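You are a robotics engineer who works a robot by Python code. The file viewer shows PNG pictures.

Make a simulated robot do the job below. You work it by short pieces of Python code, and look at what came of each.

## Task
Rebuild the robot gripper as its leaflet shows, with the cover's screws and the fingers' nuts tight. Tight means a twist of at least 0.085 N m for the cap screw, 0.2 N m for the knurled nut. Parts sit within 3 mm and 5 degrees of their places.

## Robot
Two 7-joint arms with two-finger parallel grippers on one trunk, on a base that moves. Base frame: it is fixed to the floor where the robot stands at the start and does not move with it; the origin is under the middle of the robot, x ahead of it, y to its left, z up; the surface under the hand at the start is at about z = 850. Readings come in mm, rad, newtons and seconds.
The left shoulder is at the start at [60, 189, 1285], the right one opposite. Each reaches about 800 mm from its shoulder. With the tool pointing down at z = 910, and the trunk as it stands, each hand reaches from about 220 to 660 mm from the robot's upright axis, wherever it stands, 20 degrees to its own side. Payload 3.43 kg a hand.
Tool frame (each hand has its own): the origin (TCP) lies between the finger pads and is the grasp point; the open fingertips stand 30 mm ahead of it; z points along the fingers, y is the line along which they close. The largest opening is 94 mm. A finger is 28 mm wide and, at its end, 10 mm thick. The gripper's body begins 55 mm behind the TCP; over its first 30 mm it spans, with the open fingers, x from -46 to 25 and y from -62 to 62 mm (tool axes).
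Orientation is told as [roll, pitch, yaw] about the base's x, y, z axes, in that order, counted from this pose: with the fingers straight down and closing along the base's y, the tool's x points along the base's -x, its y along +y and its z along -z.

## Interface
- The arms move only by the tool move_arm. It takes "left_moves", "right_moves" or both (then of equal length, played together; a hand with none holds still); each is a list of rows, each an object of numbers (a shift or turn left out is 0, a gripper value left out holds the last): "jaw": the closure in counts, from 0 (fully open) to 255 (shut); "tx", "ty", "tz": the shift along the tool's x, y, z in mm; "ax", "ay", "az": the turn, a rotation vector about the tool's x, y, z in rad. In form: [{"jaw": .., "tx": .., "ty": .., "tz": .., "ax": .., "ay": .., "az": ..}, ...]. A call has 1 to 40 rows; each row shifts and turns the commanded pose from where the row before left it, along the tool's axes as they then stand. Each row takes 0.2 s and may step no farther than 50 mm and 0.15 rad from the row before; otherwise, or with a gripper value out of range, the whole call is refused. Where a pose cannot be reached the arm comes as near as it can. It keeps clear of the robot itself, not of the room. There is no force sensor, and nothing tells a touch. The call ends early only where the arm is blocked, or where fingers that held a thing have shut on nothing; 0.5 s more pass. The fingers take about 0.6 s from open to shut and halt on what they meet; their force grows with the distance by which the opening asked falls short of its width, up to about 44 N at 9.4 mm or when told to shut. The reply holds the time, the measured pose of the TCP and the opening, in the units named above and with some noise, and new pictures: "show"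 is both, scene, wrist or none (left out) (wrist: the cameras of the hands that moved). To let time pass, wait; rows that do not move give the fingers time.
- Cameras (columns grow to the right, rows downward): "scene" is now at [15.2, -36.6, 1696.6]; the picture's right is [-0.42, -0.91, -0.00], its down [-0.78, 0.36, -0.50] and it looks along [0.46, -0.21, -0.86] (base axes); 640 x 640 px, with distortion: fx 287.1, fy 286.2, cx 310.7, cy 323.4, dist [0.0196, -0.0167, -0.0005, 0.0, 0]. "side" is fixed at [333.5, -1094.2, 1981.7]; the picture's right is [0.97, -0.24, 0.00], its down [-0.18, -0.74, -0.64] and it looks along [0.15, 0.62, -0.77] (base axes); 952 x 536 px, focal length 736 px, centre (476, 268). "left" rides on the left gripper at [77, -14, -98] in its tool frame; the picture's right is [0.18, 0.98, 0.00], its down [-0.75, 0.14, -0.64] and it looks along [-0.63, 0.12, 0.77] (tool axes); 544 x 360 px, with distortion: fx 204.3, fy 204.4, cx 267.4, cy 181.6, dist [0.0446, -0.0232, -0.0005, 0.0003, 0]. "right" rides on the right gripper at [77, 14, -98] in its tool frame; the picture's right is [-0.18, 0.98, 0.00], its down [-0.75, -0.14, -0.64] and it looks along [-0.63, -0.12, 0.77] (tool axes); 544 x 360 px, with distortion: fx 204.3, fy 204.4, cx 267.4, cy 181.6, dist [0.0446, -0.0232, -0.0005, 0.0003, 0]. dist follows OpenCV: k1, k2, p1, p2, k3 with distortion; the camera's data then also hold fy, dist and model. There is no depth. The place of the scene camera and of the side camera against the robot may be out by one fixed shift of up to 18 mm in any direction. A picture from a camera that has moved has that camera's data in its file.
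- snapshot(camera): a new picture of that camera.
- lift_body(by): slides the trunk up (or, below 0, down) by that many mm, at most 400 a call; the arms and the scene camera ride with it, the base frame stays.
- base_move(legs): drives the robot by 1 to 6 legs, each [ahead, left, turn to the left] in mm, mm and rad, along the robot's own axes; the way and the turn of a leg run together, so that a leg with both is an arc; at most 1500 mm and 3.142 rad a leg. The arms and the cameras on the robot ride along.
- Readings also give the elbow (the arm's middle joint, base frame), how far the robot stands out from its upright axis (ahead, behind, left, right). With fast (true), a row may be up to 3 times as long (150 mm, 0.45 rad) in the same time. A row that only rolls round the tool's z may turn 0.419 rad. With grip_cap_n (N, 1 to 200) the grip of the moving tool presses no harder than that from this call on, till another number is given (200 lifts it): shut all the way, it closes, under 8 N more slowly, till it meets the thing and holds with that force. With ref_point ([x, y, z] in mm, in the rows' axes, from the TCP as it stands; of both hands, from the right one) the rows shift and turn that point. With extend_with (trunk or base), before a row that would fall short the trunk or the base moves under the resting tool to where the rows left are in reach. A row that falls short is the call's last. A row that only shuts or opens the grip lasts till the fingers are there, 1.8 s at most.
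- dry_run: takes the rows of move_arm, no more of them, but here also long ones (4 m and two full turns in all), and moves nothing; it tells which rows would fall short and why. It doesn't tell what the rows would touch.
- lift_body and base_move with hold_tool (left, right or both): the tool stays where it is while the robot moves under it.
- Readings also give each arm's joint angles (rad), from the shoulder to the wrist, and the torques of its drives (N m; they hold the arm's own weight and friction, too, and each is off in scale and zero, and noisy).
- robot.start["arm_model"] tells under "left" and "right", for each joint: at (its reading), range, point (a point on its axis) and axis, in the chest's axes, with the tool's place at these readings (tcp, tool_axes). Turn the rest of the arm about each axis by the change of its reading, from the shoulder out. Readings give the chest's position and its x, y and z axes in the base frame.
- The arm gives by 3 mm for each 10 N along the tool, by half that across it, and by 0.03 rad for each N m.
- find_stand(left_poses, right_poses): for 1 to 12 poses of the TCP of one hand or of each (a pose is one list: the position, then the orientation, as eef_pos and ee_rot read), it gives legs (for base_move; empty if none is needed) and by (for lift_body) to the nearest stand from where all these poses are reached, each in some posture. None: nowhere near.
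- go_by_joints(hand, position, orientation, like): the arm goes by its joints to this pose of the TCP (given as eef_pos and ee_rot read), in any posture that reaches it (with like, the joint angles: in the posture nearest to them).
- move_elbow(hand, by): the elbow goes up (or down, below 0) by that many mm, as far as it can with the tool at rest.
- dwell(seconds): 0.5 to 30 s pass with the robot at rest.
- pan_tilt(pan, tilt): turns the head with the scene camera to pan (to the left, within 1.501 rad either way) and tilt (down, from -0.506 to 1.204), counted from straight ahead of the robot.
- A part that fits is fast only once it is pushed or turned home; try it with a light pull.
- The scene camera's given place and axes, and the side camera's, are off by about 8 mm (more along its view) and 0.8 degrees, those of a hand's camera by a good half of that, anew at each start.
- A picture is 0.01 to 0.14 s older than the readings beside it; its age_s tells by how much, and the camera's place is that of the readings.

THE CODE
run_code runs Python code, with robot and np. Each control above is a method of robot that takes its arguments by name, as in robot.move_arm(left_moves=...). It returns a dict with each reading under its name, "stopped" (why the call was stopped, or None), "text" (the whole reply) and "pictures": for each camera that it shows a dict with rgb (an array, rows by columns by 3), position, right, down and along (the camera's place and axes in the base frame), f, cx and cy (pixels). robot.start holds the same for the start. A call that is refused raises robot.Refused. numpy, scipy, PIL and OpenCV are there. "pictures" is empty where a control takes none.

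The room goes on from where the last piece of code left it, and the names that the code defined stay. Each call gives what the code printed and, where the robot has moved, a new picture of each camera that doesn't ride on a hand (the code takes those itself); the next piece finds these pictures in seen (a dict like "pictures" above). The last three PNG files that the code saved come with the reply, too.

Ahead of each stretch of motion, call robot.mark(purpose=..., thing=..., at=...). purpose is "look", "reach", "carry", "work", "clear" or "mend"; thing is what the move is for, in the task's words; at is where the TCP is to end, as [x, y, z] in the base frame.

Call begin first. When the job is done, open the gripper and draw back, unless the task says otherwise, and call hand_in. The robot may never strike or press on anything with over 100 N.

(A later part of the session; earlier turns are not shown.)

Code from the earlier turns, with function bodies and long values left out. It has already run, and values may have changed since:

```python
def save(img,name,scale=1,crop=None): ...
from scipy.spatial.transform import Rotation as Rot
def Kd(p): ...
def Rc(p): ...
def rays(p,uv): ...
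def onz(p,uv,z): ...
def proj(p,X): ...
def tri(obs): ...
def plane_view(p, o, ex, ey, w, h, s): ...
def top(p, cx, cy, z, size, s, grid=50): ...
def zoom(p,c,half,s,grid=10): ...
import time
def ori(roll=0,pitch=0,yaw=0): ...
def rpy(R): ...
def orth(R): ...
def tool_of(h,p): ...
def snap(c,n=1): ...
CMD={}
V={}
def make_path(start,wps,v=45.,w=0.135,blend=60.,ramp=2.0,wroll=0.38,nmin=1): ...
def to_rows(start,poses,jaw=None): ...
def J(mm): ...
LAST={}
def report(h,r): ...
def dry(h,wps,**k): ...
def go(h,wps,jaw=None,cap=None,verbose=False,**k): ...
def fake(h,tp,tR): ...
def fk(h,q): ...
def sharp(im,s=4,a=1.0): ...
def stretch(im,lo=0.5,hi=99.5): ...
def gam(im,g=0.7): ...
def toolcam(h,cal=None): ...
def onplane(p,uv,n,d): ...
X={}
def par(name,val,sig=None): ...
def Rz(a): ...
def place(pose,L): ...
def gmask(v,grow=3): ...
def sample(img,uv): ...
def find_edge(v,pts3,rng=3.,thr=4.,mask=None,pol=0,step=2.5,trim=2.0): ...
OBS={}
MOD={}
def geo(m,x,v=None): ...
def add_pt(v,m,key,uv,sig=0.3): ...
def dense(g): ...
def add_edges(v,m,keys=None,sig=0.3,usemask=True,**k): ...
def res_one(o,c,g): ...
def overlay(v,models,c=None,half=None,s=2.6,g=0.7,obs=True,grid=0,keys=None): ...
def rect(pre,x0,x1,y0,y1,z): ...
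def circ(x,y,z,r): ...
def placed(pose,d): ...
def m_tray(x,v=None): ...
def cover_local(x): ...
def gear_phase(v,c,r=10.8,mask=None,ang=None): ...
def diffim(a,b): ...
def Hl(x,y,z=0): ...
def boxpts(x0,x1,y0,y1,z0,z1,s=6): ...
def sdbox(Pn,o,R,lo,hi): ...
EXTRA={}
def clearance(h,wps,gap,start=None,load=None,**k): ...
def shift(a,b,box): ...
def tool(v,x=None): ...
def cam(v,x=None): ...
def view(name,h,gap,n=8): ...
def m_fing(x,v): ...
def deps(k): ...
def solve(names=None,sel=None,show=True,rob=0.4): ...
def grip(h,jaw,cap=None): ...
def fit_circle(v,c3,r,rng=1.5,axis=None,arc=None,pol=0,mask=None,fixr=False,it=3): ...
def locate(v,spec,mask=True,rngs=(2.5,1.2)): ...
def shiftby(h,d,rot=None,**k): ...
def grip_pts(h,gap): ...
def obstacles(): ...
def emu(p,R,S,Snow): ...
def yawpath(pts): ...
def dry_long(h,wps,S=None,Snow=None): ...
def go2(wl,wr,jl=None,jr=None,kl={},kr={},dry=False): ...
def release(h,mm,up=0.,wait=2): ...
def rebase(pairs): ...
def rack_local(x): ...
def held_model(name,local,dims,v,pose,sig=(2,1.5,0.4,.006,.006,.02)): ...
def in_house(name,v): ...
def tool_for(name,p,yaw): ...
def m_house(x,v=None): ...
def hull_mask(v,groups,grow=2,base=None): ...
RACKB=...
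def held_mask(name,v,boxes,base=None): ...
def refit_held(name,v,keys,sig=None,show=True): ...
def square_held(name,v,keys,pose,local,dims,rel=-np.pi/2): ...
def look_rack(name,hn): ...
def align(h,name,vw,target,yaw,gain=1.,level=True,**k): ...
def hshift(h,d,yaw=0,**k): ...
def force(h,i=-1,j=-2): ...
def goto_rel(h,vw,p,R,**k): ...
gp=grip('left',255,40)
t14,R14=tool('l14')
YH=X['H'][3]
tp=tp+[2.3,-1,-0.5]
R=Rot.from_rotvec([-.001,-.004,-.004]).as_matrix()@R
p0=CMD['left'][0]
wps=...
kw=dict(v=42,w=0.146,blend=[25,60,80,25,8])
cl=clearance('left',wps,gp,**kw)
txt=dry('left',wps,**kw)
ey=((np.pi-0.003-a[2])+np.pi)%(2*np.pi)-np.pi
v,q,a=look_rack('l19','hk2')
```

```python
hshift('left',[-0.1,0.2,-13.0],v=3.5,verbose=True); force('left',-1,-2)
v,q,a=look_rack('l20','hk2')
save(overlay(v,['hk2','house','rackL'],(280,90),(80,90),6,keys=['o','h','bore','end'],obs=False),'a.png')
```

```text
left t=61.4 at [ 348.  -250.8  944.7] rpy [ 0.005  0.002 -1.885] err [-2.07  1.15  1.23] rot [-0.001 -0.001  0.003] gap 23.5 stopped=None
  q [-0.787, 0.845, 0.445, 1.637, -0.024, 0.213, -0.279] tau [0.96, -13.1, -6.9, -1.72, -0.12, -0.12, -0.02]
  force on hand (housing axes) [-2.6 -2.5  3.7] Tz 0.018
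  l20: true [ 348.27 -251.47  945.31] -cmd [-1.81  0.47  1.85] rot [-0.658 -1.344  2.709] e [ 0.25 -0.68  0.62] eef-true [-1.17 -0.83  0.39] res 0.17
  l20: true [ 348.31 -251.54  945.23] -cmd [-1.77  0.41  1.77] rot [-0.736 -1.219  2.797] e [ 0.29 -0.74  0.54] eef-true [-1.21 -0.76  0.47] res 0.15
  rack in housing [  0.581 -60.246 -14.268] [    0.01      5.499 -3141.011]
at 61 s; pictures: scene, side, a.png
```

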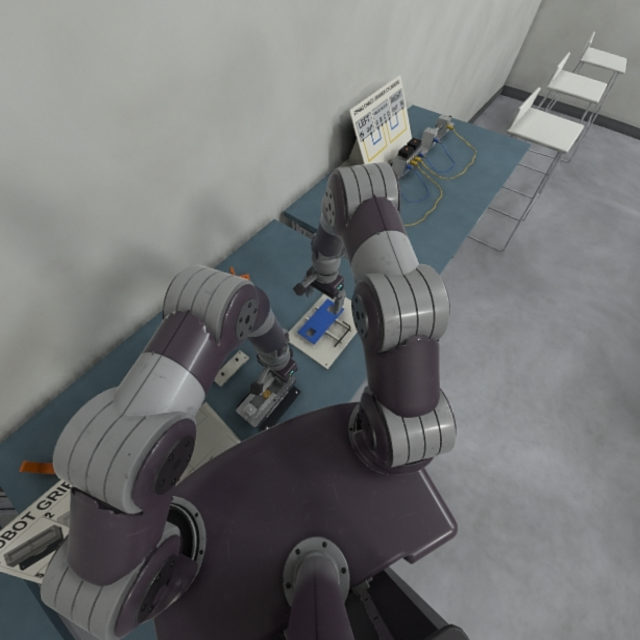

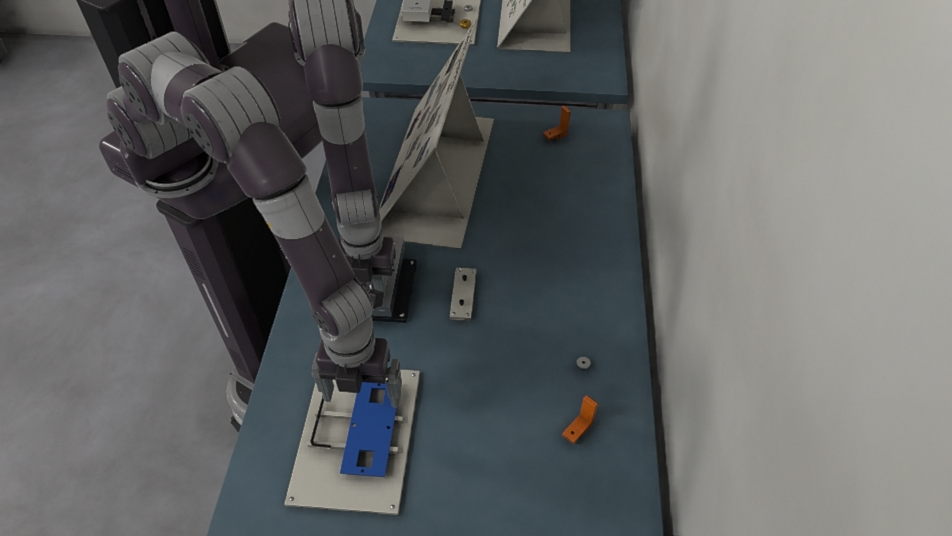

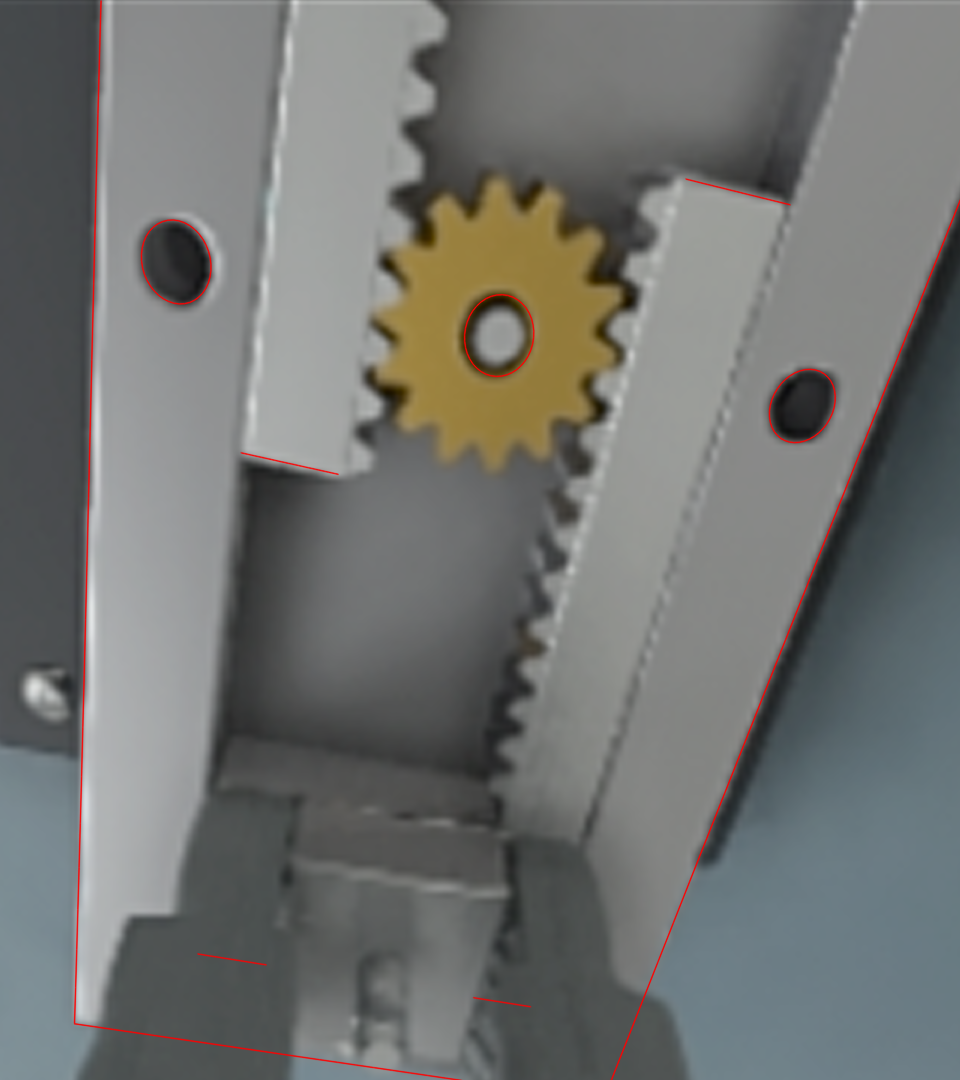

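```python
par('Ct',[4.5],2)
def cover_local(x):
    W,L,w,y0,y1,hs,hr,dy,dr=x['Cd']; t=x['Ct'][0]
    return {**rect('o',-W,W,-L,L,0),**rect('low',-W,W,-L,L,-t),**rect('wl',-w,w,y0,y1,0),**rect('wr',-w,w,-y1,-y0,0),**rect('ul',-w,w,y0,y1,-t),**rect('ur',-w,w,-y1,-y0,-t),'hN':circ(-hs,0,0,hr),'hF':circ(hs,0,0,hr),'hL':circ(0,dy,0,dr),'hR':circ(0,-dy,0,dr)}
MOD['cover']=(lambda x,v=None:placed(x['C'],cover_local(x)),['C','Cd','Ct'])
for rg in [2,1.2]:
    add_edges('r5','cover',['lowL','urR'],rng=rg);add_edges('r4','cover',['lowL'],rng=rg);add_edges('r3','cover',['lowN','lowL','urR'],rng=rg);add_edges('r7','cover',['lowL'],rng=rg)
    solve(['Ct'])
c=cam('r5'); 
for z in [3,3.5,4,4.5]: print(z,Rz(X['H'][3]).T@(onz(c,(92,49.3),X['H'][2]+z)-X['H'][:3]))
save(overlay('r5',['cover'],(80,220),(80,60),8),'a.png')
save(np.hstack([zoom(gam(V['r5']['rgb']),(478,153),(22,22),12),zoom(gam(V['r4']['rgb']),(490,87),(22,22),12),zoom(gam(V['r3']['rgb']),(451,261),(22,22),12)]),'b.png')
save(np.hstack([zoom(gam(V['r5']['rgb']),(383,193),(22,22),12),zoom(gam(V['r4']['rgb']),(400,151),(22,22),12),zoom(gam(V['l7']['rgb']),(67,39),(22,22),12)]),'c.png')
```

```text
Ct [4.7292] +- [0.075]
median |res| {'right0': 0.17, 'r2': 0.17, 'side0': 0.14, 'r3': 0.17, 'r4': 0.19, 'r5': 0.11, 'r7': 0.11, 'r12': 0.12, 'r11': 0.18}
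bad [(('right0', 'cover', 'hR'), -0.57), (('side0', 'cover', 'hL'), -0.14)]
Ct [4.7206] +- [0.075]
median |res| {'right0': 0.17, 'r2': 0.17, 'side0': 0.14, 'r3': 0.17, 'r4': 0.19, 'r5': 0.11, 'r7': 0.11, 'r12': 0.12, 'r11': 0.18}
bad [(('right0', 'cover', 'hR'), -0.57), (('side0', 'cover', 'hL'), -0.14)]
3 [ -0.591 -80.297   3.   ]
3.5 [ -0.428 -79.964   3.5  ]
4 [ -0.265 -79.631   4.   ]
4.5 [ -0.101 -79.298   4.5  ]
at 61 s; pictures: a.png, b.png, c.png
```

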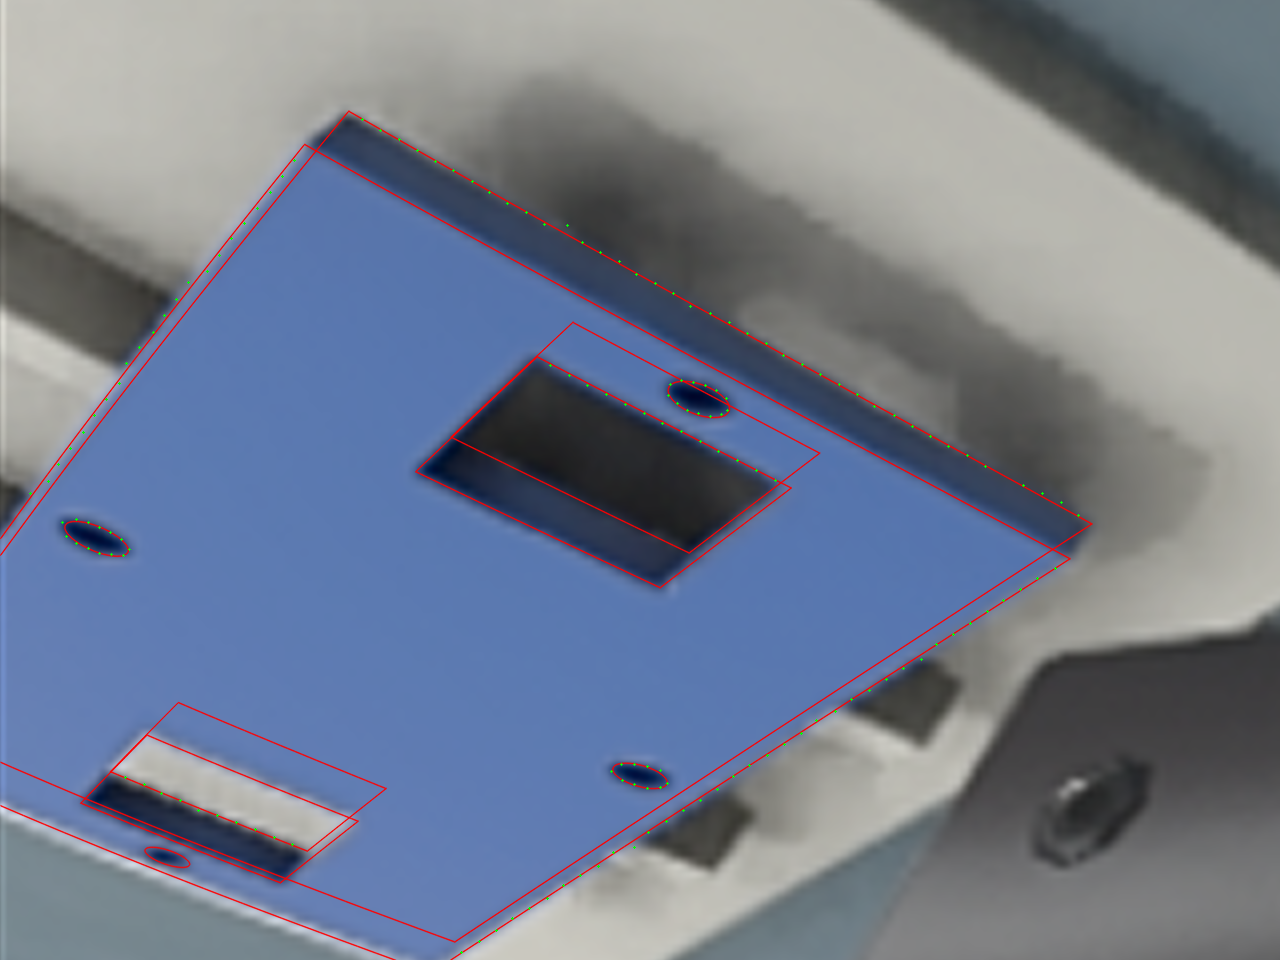

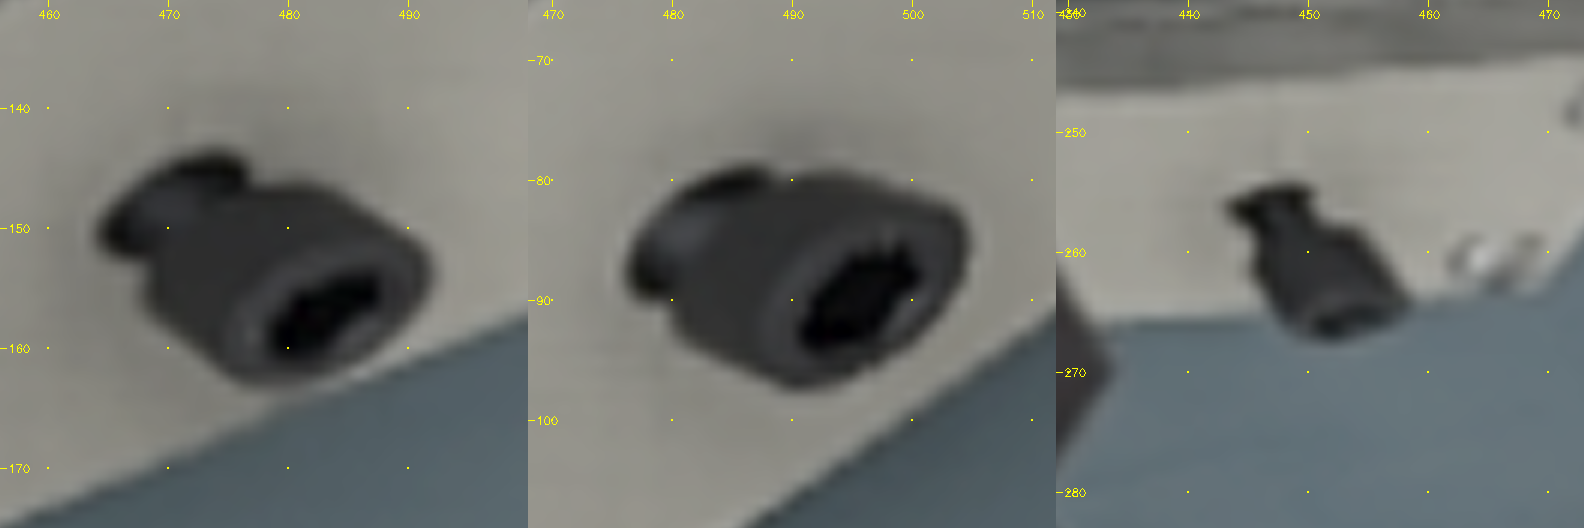

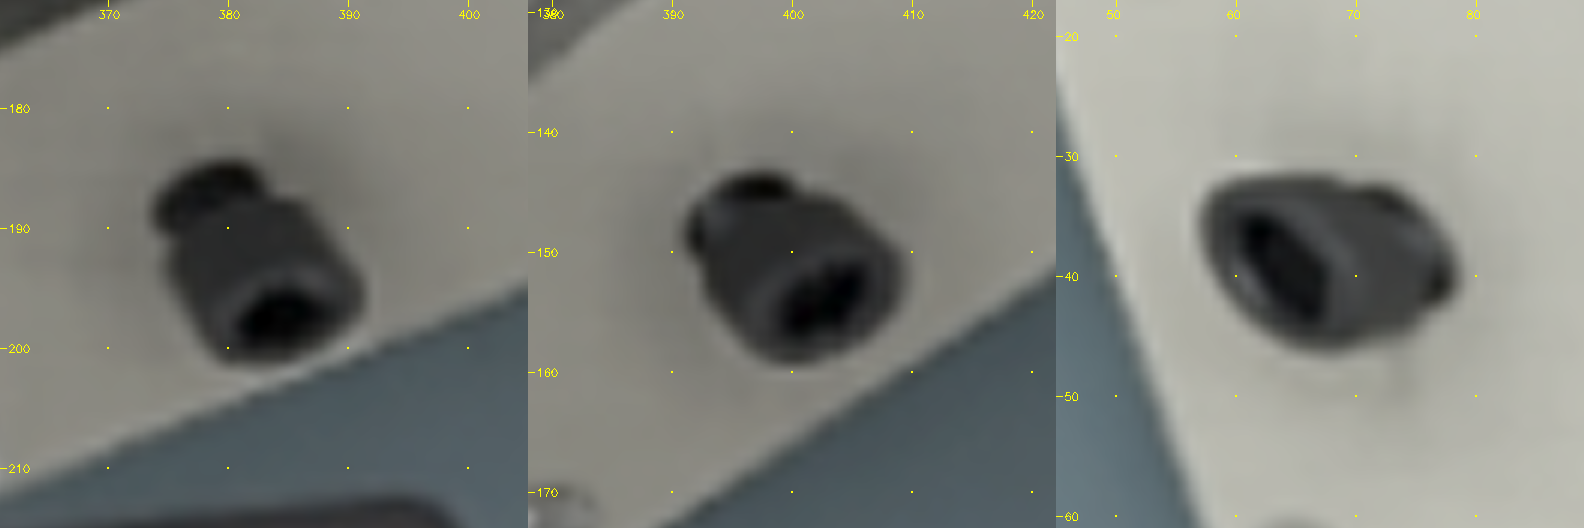

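```python
robot.mark(purpose='clear',thing='second rack',at=Hl(0,-60,85).tolist())
release('left',42,1.2,1)
v=view('l21','left',42)
par('KR',list(Hl(0.3,-60.2,-14))+[X['H'][3]+np.pi],[1,1,0.3,0.01]); MOD['rackR']=(lambda x,v=None:placed(x['KR'],rack_local(x)),['KR','Kd'])
EXTRA['studs']=(X['H'][:3],Rz(X['H'][3]),[-3,-63,0],[3,63,30])
p0=CMD['left'][0]
wl=[(p0+[0,0,50],CMD['left'][1],18),([520,-275,1015],ori(0,0,-1.05)),([715,-70,1005],ori(0,0,-0.25)),([850,167,975],ori(0,0,0.33))]
kl=dict(v=45,blend=[15,80,80]); cl=clearance('left',wl,42,**kl); print(cl)
C=X['C']; tp,tR=tool('r12'); e=tp-CMD['right'][0]; print(e)
R=ori(0,0,C[3]-np.pi/2)
wr=[([C[0],C[1],915],R,25),([C[0],C[1],897.8],R,6)]
n,txt=go2(wl,wr,kl=kl,kr=dict(blend=8),dry=True); print(n,txt)
if cl['leaflet']>20 and 'every' in txt and LAST['r']['left_finger_gap']>35:
    robot.mark(purpose='reach',thing='cover',at=[C[0],C[1],897.5])
    go2(wl,wr,kl=kl,kr=dict(blend=8))
    view('l22','left',42); v=view('r13','right',94)
    CS=['oN','oF','wlN','wlF','wlL','wrL','wrN','h']
    tp,tR=locate(v,{'cover':CS},rngs=(4,2,1.2)); print('cover in tool',tR.T@(C[:3]-tp),rpy(tR)-[0,0,C[3]-np.pi/2])
    save(overlay(v,['cover']),'a.png'); save(gam(V['l22']['rgb']),'b.png',2.4)
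```

```text
left t=61.9 at [ 348.  -252.2  946. ] rpy [ 0.006  0.002 -1.887] err [-2.08 -0.27  1.35] rot [-0.001 -0.002  0.001] gap 42.4 stopped=None
{'housing': 2.5, 'tray': 120.7, 'leaflet': 14.9, 'table': 66.2, 'leafback': 44.1, 'wall': 102.5, 'studs': 15.7}
[-0.199  0.126  1.2  ]
23 every row is in reach
at 62 s; pictures: scene, side
```

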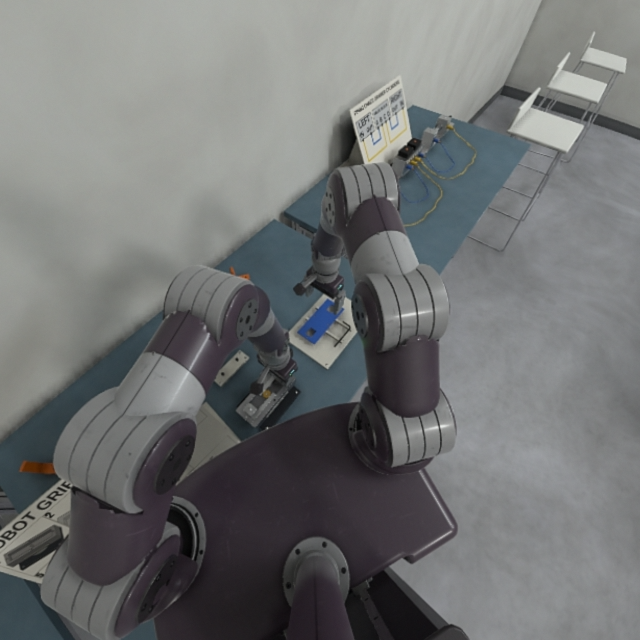

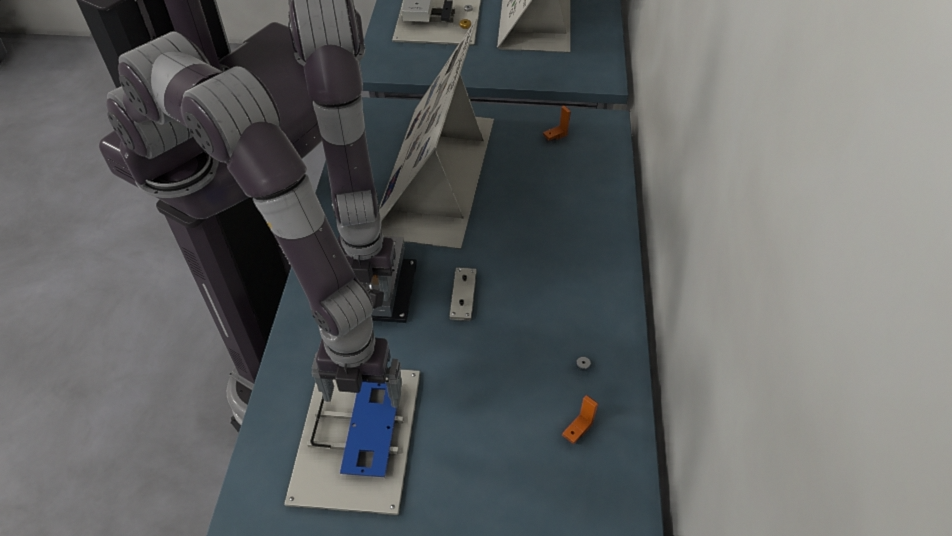

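```python
wl=[(p0+[0,0,50],CMD['left'][1],18),([560,-290,1000],ori(0,0,-0.8)),([745,-80,990],ori(0,0,0.0)),([850,167,975],ori(0,0,0.33))]
kl=dict(v=45,blend=[15,80,80]); cl=clearance('left',wl,42,**kl); print(cl)
n,txt=go2(wl,wr,kl=kl,kr=dict(blend=8),dry=True); print(n,txt)
if cl['leaflet']>25 and 'every' in txt:
    robot.mark(purpose='reach',thing='cover',at=[C[0],C[1],897.5])
    go2(wl,wr,kl=kl,kr=dict(blend=8))
    view('l22','left',42); v=view('r13','right',94)
    CS=['oN','oF','wlN','wlF','wlL','wrL','wrN','h']
    tp,tR=locate(v,{'cover':CS},rngs=(4,2,1.2)); print('cover in tool',tR.T@(C[:3]-tp),rpy(tR)-[0,0,C[3]-np.pi/2])
    save(overlay(v,['cover']),'a.png'); save(gam(V['l22']['rgb']),'b.png',2.4)
```

```text
{'housing': 2.5, 'tray': 120.7, 'leaflet': 52.4, 'table': 66.1, 'leafback': 64.8, 'wall': 102.5, 'studs': 15.7}
25 every row is in reach
left t=68.1 at [848.2 169.2 975.7] rpy [0.    0.    0.331] err [-1.77  2.21  0.69] rot [0.    0.    0.001] gap 42.4 stopped=None
right t=68.1 at [ 307.4 -493.2  897.4] rpy [ 0.002 -0.003 -1.883] err [ 0.92 -0.08 -0.43] rot [-0.003 -0.001  0.003] gap 94.0 stopped=None
  r13: true [ 306.05 -493.18  897.42] -cmd [-0.4  -0.06 -0.38] rot [-3.016 -1.297  5.076] e [-1.32  0.01  0.05] eef-true [-1.05 -0.42  0.18] res 0.30
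cover in tool [ 0.243  0.307 24.655] [ 0.002 -0.002  0.005]
at 68 s; pictures: scene, side, a.png, b.png
```

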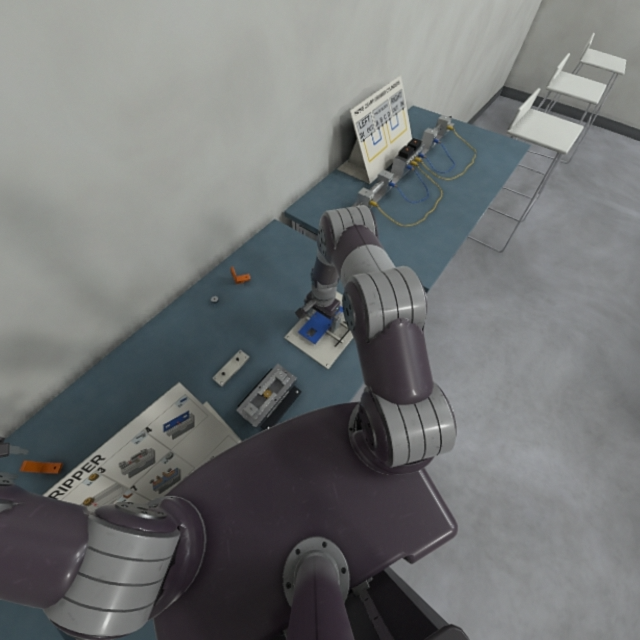

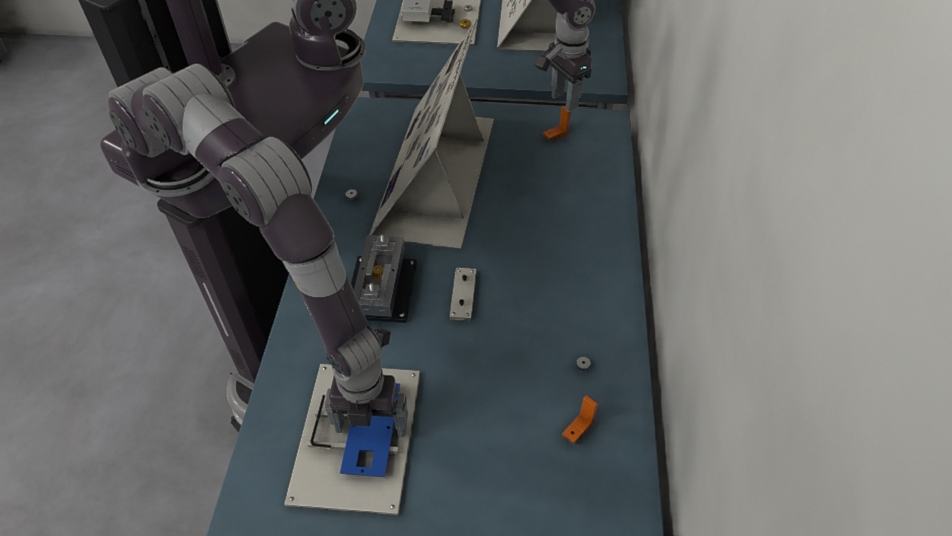

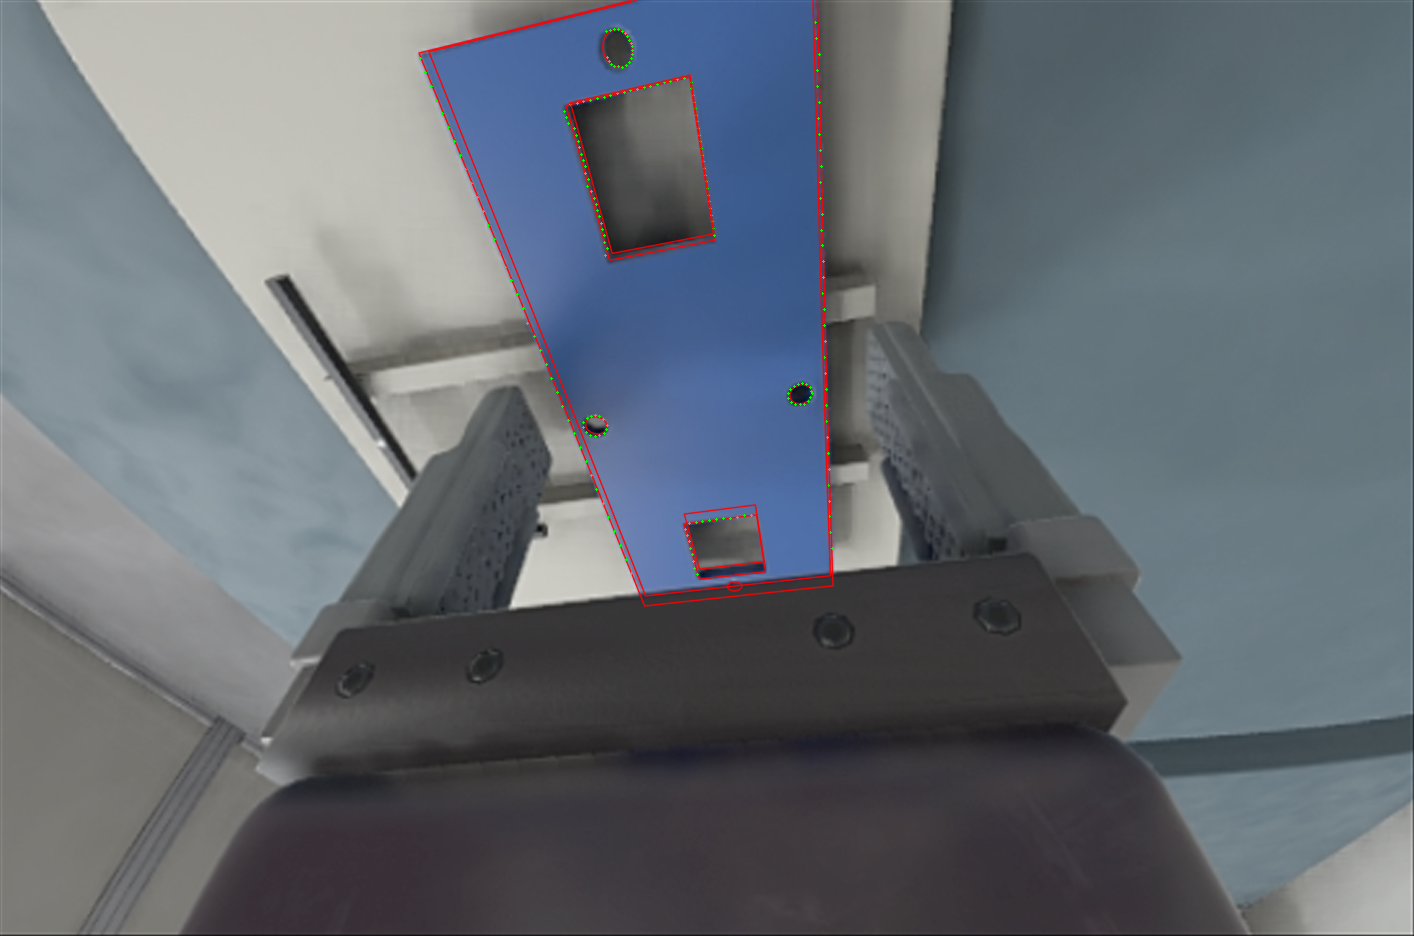

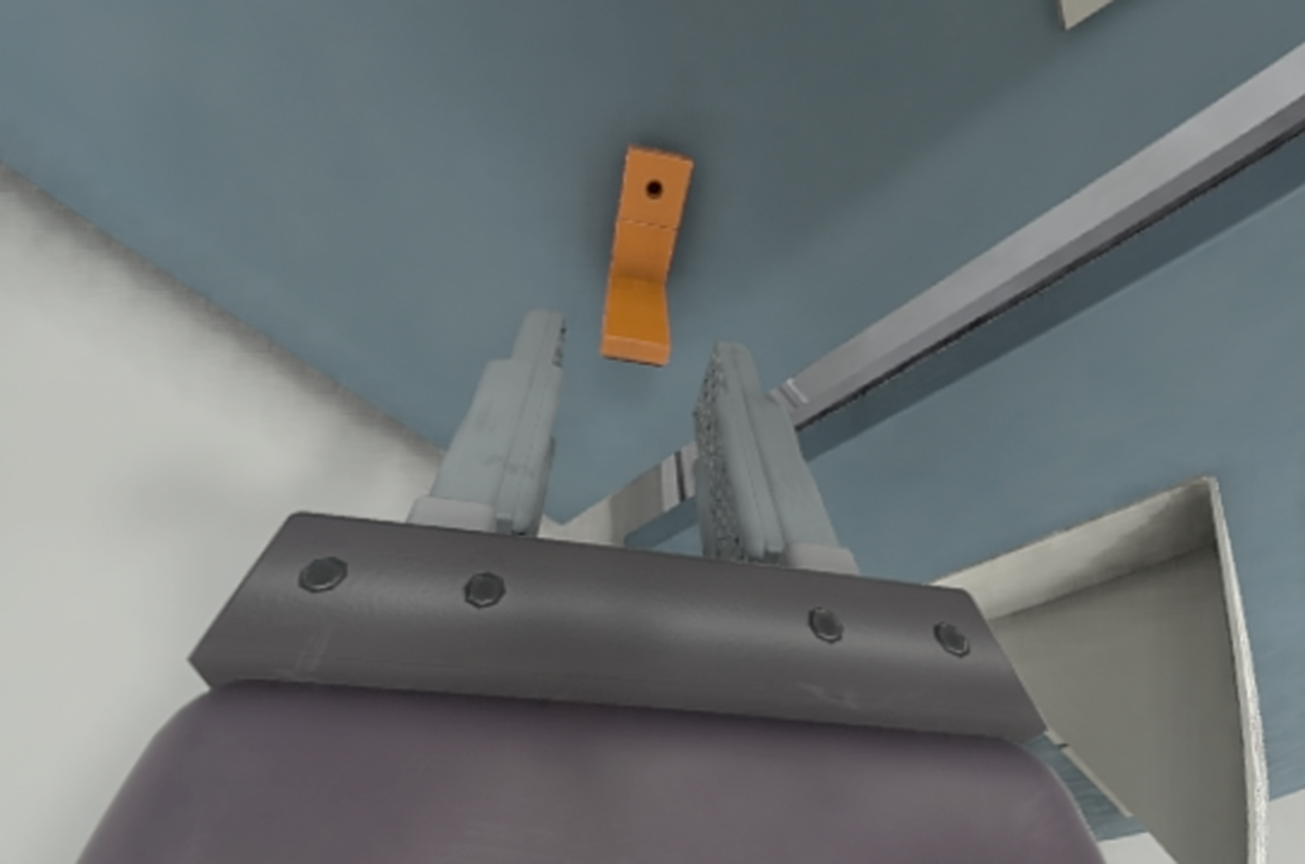

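```python
t0=time.time(); add_edges('r13','cover',['oL'],rng=1.5); solve(show=['right','left','Cd','C','H','Hd','e_r13','Ct']); print(time.time()-t0)
gp=grip('right',255,40)
v=view('r14','right',gp); t13,R13=tool('r13'); X['e_r14']=np.r_[t13-V[v]['tp'],Rot.from_matrix(R13@V[v]['tR'].T).as_rotvec()]
square_held('hc',v,CS+['oL'],X['C'],cover_local,['Cd','Ct'],rel=np.pi/2); print(X['hc'])
YH=X['H'][3]; tp,R=tool_for('hc',Hl(0,0,17+4.8),YH); p0=CMD['right'][0]
wps=[(p0+[0,0,25],CMD['right'][1],15),([p0[0]+15,p0[1]+70,995],R),(Hl(0,0,82),R),(tp,R,10)]
kw=dict(v=35,blend=[12,40,12]); cl=clearance('right',wps,gp,**kw); txt=dry('right',wps,**kw); print(cl,txt)
print(clearance('right',wps[:-1],gp,load=boxpts(-85,85,-36,36,25,30),v=35,blend=[12,40]))
if 68<gp<73 and cl['leaflet']>15 and 'every' in txt:
    robot.mark(purpose='carry',thing='cover',at=Hl(0,0,30).tolist())
    go('right',wps,verbose=True,**kw)
    v=view('r15','right',gp)
    save(overlay(v,['hc','house','rackL','rackR'],obs=False,keys=['o','wl','wr','hL','bN','bF','bL','bR','stud','dL']),'a.png')
```

```text
C [ 306.5045 -492.9742  872.7344   -0.3142] +- [0.25  0.31  0.431 0.001]
Cd [35.876  84.9153 12.2102 43.4725 72.7053 28.9737  3.0983 79.1072  2.6693] +- [0.073 0.136 0.061 0.211 0.124 0.071 0.045 0.124 0.041]
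Ct [4.7292] +- [0.09]
H [ 366.6443 -193.2926  913.6618   -0.3147] +- [0.149 0.145 0.405 0.001]
Hd [ 36.0423  85.0701  22.0739  72.695   29.0847   3.0666  79.       3.     -13.6228  -0.9994] +- [0.053 0.11  0.039 0.097 0.048 0.016 3.    3.    0.157 0.195]
e_r13 [-1.3293 -0.0432 -0.0076 -0.     -0.0002  0.0017] +- [0.282 0.28  0.273 0.001 0.001 0.001]
left [ 1.5555  0.4893  0.2861 -0.0065  0.0017 -0.0083] +- [0.277 0.207 0.367 0.001 0.002 0.001]
right [ 3.5576  2.4028 -2.4458  0.0081  0.0025  0.0008] +- [0.216 0.149 0.395 0.001 0.001 0.001]
median |res| {'right0': 0.11, 'r2': 0.12, 'side0': 0.14, 'left0': 0.18, 'lf1': 0.12, 'r4': 0.15, 'r3': 0.13, 'side3': 0.17, 'r5': 0.15, 'r7': 0.11, 'r8': 0.13, 'r9': 0.14, 'r10': 0.15, 'l3': 0.2, 'l4': 0.16, 'r12': 0.14, 'r11': 0.11, 'l5': 0.13, 'l6': 0.1, 'l7': 0.2, 'l8': 0.18, 'l9': 0.16, 'l10': 0.16, 'l11': 0.18, 'l13': 0.09, 'l14': 0.18, 'l16': 0.11, 'l17': 0.17, 'l18': 0.13, 'l19': 0.16, 'l20': 0.17, 'r13': 0.22}
bad [(('right0', 'cover', 'hR'), -0.58), (('side0', 'cover', 'hL'), -0.16), (('left0', 'house', 'fR'), 0.6), (('r5', 'house', 'iR'), -0.55), (('l3', 'rack1', 'cEnd'), -0.51), (('l3', 'rack2', 'cHeel'), -0.52), (('r2', 'rack1', 'cEnd'), -0.52), (('r11', 'house', 'iN'), -0.6), (('l20', 'house', 'iN'), 0.58), (('r13', 'cover', 'wlN'), 0.82)]
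2.4350292682647705
right t=69.1 at [ 307.8 -493.1  897.4] rpy [ 0.001 -0.003 -1.883] err [ 1.32 -0.02 -0.36] rot [-0.004 -0.     0.003] gap 71.8 stopped=None
[ 0.375  0.139 24.751  0.     0.003  0.002]
{'housing': 16.5, 'tray': 12.0, 'leaflet': 34.9, 'table': 19.1, 'leafback': 110.0, 'wall': 413.6, 'studs': 32.4} every row is in reach
{'housing': 51.2, 'tray': 12.1, 'leaflet': 40.6, 'table': 19.2, 'leafback': 123.8, 'wall': 431.6, 'studs': 21.3}
right t=72.8 at [ 366.8 -194.6  960.8] rpy [-0.001 -0.004 -1.881] err [ 0.42 -1.04  0.6 ] rot [-0.001  0.001  0.002] gap 71.8 stopped=None
  q [-0.611, 0.567, 0.731, 1.822, -0.065, 0.019, 1.763] tau [-1.65, -9.33, -5.13, 0.03, 0.16, -0.07, 0.13]
at 73 s; pictures: scene, side, a.png
```

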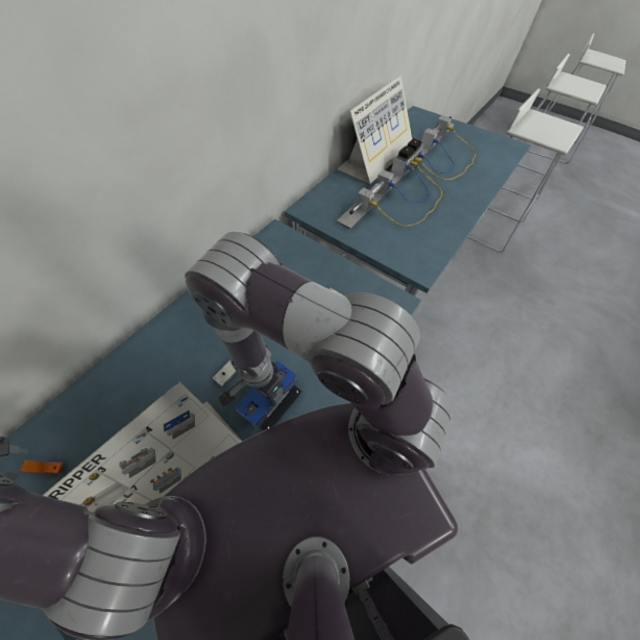

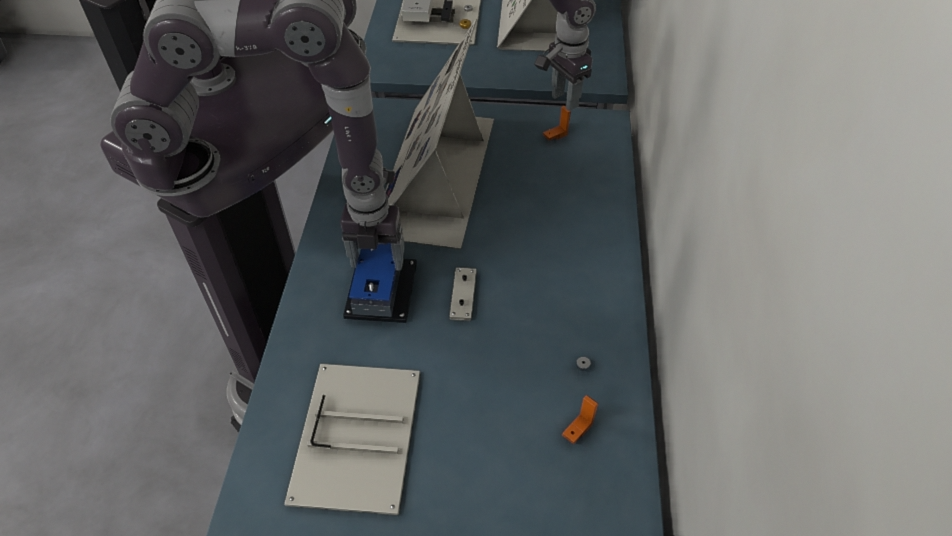

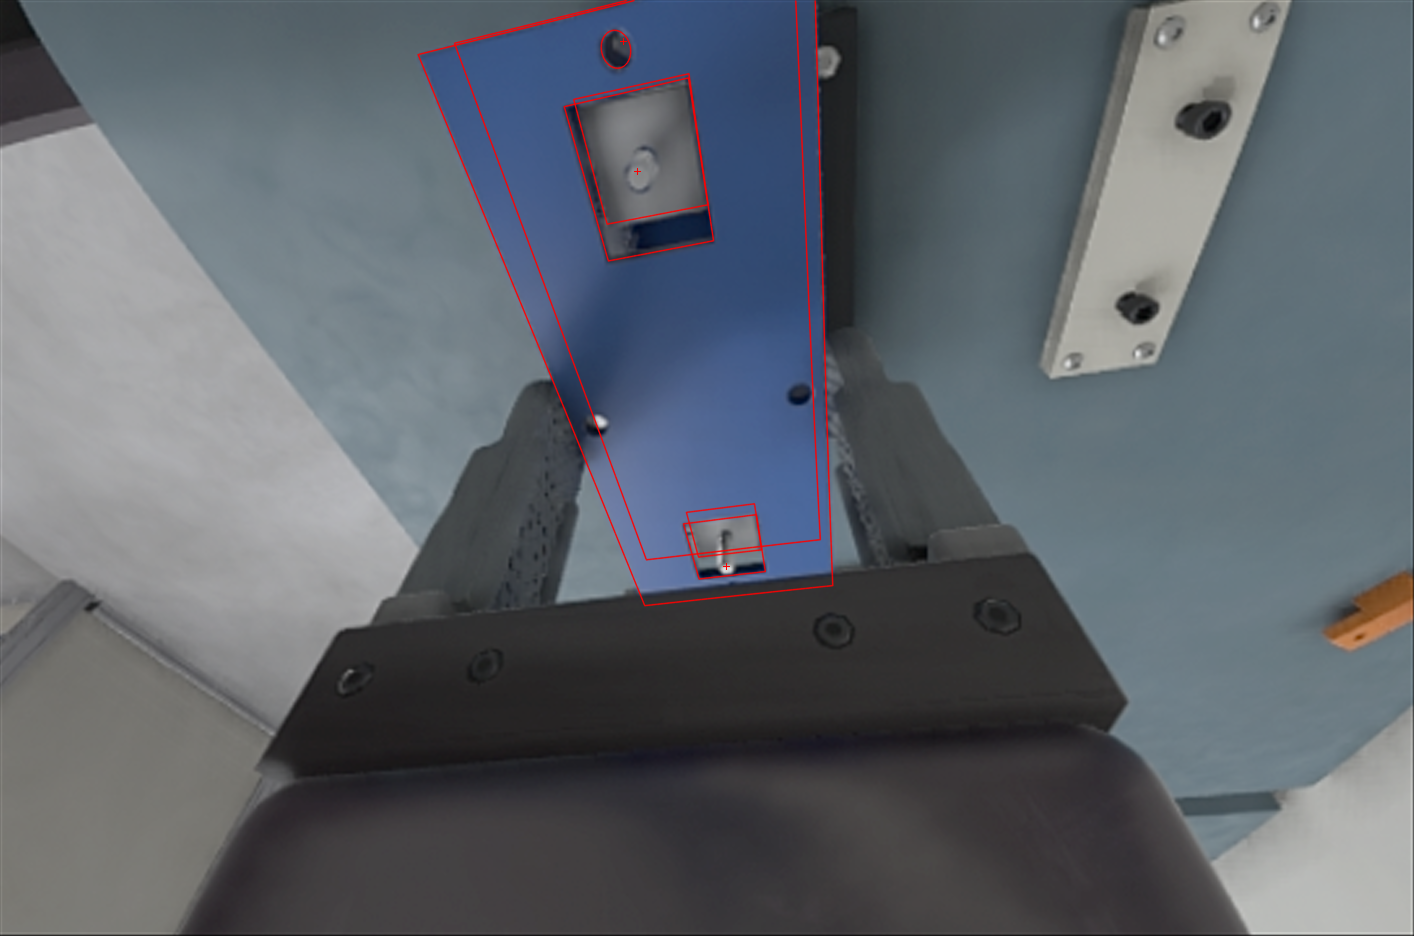

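```python
s=2.6
c1=onz(cam('r11'),np.array([(906,33),(982,109),(776,352),(709,305)])/s,860); print(c1)
par('S',list(c1.mean(0))+[X['H'][3]]); par('Sd',[20,60],10)
def m_hold(x,v=None):
    W,L=x['Sd']; return placed(x['S'],{**rect('o',-W,W,-L,L,0),'cRN':[-W,-L,0],'cRF':[W,-L,0],'cLF':[W,L,0],'cLN':[-W,L,0]})
MOD['holder']=(m_hold,['S','Sd'])
for v,d in {'r11':{'cLN':(908,34),'cLF':(982,109),'cRF':(776,352),'cRN':(709,305)},'r4':{'cLF':(1407,182),'cRF':(980,472),'cRN':(907,411),'cLN':(1362,55)},'r15':{'cRF':(1159,365),'cRN':(1051,379)},'l7':{'cLF':(160,190),'cLN':(286,212)}}.items():
    for k,uv in d.items(): add_pt(v,'holder',k,np.array(uv)/s,1.5)
solve(['S','Sd'])
for k in [k for k in OBS if k[1]=='holder']: del OBS[k]
_rl=rack_local
def rack_local(x):
    d=_rl(x); d['tip']=circ(0,0,x['Kd'][7],2.5); return d
MOD['rackL']=(lambda x,v=None:placed(x['KL'],rack_local(x)),['KL','Kd']);MOD['rackR']=(lambda x,v=None:placed(x['KR'],rack_local(x)),['KR','Kd'])
par('KL',list(Hl(0.2,60.2,-13.9))+[X['H'][3]-0.005],[0.6,0.6,0.4,0.005]);par('KR',list(Hl(0.2,-60.2,-13.9))+[X['H'][3]+np.pi],[0.6,0.6,0.4,0.005])
def static_mask(v,pose,boxes,base=None): return hull_mask(v,[place(pose,b) for b in boxes],base=base)
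for rg in [2.5,1.2]:
    for v,ks in {'r11':['oF','oR','oL'],'r4':['oF','oR','oL'],'r5':['oF','oL'],'r2':['oF','oL'],'r15':['oF','oR'],'l7':['oF','oL'],'l11':['oF','oL'],'l4':['oN','oL']}.items():
        add_edges(v,'holder',ks,rng=rg)
    for v,m,k in [('l12','rackL','KL'),('l21','rackR','KR')]:
        add_edges(v,'house',['oN','oF','hF','hN','oL','oR'],rng=rg,usemask=static_mask(v,X[k],RACKB)); add_edges(v,m,['end','bN','bF','heelF'],rng=min(rg,2))
    add_edges('l21','rackL',['end'],rng=1.5)
    add_edges('r15','rackL',['bN','bR'],rng=rg)
    solve(show=rg<2 and ['S','Sd','KL','KR','H','right','e_r15','hc','Cd'])
for k in ['KL','KR']: print(k,Rz(X['H'][3]).T@(X[k][:3]-X['H'][:3]),X[k][3]-X['H'][3])
print(in_house('hc','r15'))
ks=['wl','wr','ul','ur','hL','bN','bF','bL','bR','tip']
save(np.hstack([overlay('r15',['hc','rackL'],(247,58),(42,55),8,keys=ks),zoom(gam(V['r15']['rgb']),(247,58),(42,55),8,0)]),'a.png')
save(np.hstack([overlay('r15',['hc','rackR'],(279,208),(25,22),14,keys=ks),zoom(gam(V['r15']['rgb']),(279,208),(25,22),14,0)]),'b.png')
```

```text
[[ 519.246 -179.461  860.   ]
 [ 558.321 -191.358  860.   ]
 [ 521.045 -306.198  860.   ]
 [ 481.355 -292.337  860.   ]]
S [ 519.1527 -242.3486  861.6475   -0.3151] +- [1.003 0.443 1.36  0.007]
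Sd [19.9656 59.9561] +- [0.449 0.668]
median |res| {'r11': 0.65, 'r4': 0.39, 'r15': 0.75, 'l7': 1.13}
bad [(('r11', 'holder', 'cLN'), -0.74), (('r11', 'holder', 'cRN'), 0.6), (('r4', 'holder', 'cLN'), -0.74), (('r15', 'holder', 'cRF'), -1.08), (('l7', 'holder', 'cLF'), -0.93), (('l7', 'holder', 'cLN'), -0.11)]
Cd [35.8454 84.8588 12.2817 43.4009 72.6635 28.8951  3.1604 79.0584  2.6726] +- [0.065 0.123 0.05  0.176 0.111 0.065 0.04  0.115 0.036]
H [ 366.7294 -193.4602  913.5622   -0.3147] +- [0.129 0.127 0.27  0.001]
KL [ 385.436  -136.699   899.8967   -0.321 ] +- [0.183 0.184 0.27  0.004]
KR [ 348.1802 -250.4596  899.6174    2.8259] +- [0.18  0.216 0.305 0.004]
S [ 519.3145 -243.017   860.6649   -0.3146] +- [0.482 0.21  0.421 0.002]
Sd [19.6667 60.065 ] +- [0.546 0.156]
e_r15 [ 0.1857  0.6168  0.139  -0.0001 -0.0004  0.0001] +- [0.244 0.253 0.366 0.001 0.001 0.001]
hc [ 0.3312  0.0719 24.7525  0.0007  0.0031  0.0022] +- [0.185 0.075 0.237 0.003 0.003 0.001]
right [ 3.4682  2.3859 -2.2603  0.0088  0.0024  0.0012] +- [0.203 0.13  0.262 0.001 0.001 0.001]
median |res| {'right0': 0.12, 'r2': 0.12, 'side0': 0.14, 'left0': 0.18, 'lf1': 0.13, 'r4': 0.11, 'r3': 0.12, 'side3': 0.2, 'r5': 0.14, 'r7': 0.12, 'r8': 0.13, 'r9': 0.14, 'r10': 0.15, 'l3': 0.19, 'l4': 0.15, 'r12': 0.13, 'r11': 0.13, 'l5': 0.14, 'l6': 0.11, 'l7': 0.17, 'l8': 0.16, 'l9': 0.17, 'l10': 0.16, 'l11': 0.13, 'l13': 0.09, 'l14': 0.16, 'l16': 0.12, 'l17': 0.15, 'l18': 0.11, 'l19': 0.17, 'l20': 0.17, 'r13': 0.19, 'r14': 0.18, 'r15': 0.1, 'l12': 0.12, 'l21': 0.16}
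bad [(('right0', 'cover', 'hR'), -0.59), (('side0', 'cover', 'hL'), -0.15), (('left0', 'house', 'fR'), 0.57), (('r4', 'house', 'oF'), 0.71), (('r5', 'house', 'iR'), -0.63), (('l3', 'rack2', 'cHeel'), -0.57), (('l20', 'house', 'iN'), 0.59), (('r13', 'cover', 'wlN'), 1.03), (('r14', 'hc', 'hL'), 0.03)]
KL [  0.216  59.764 -13.665] -0.006298065885069204
KR [  0.007 -59.942 -13.945] 3.1405978905949667
(array([ 0.49, -0.15, 22.64]), array([-0.001,  0.001,  0.002]))
at 73 s; pictures: a.png, b.png
```

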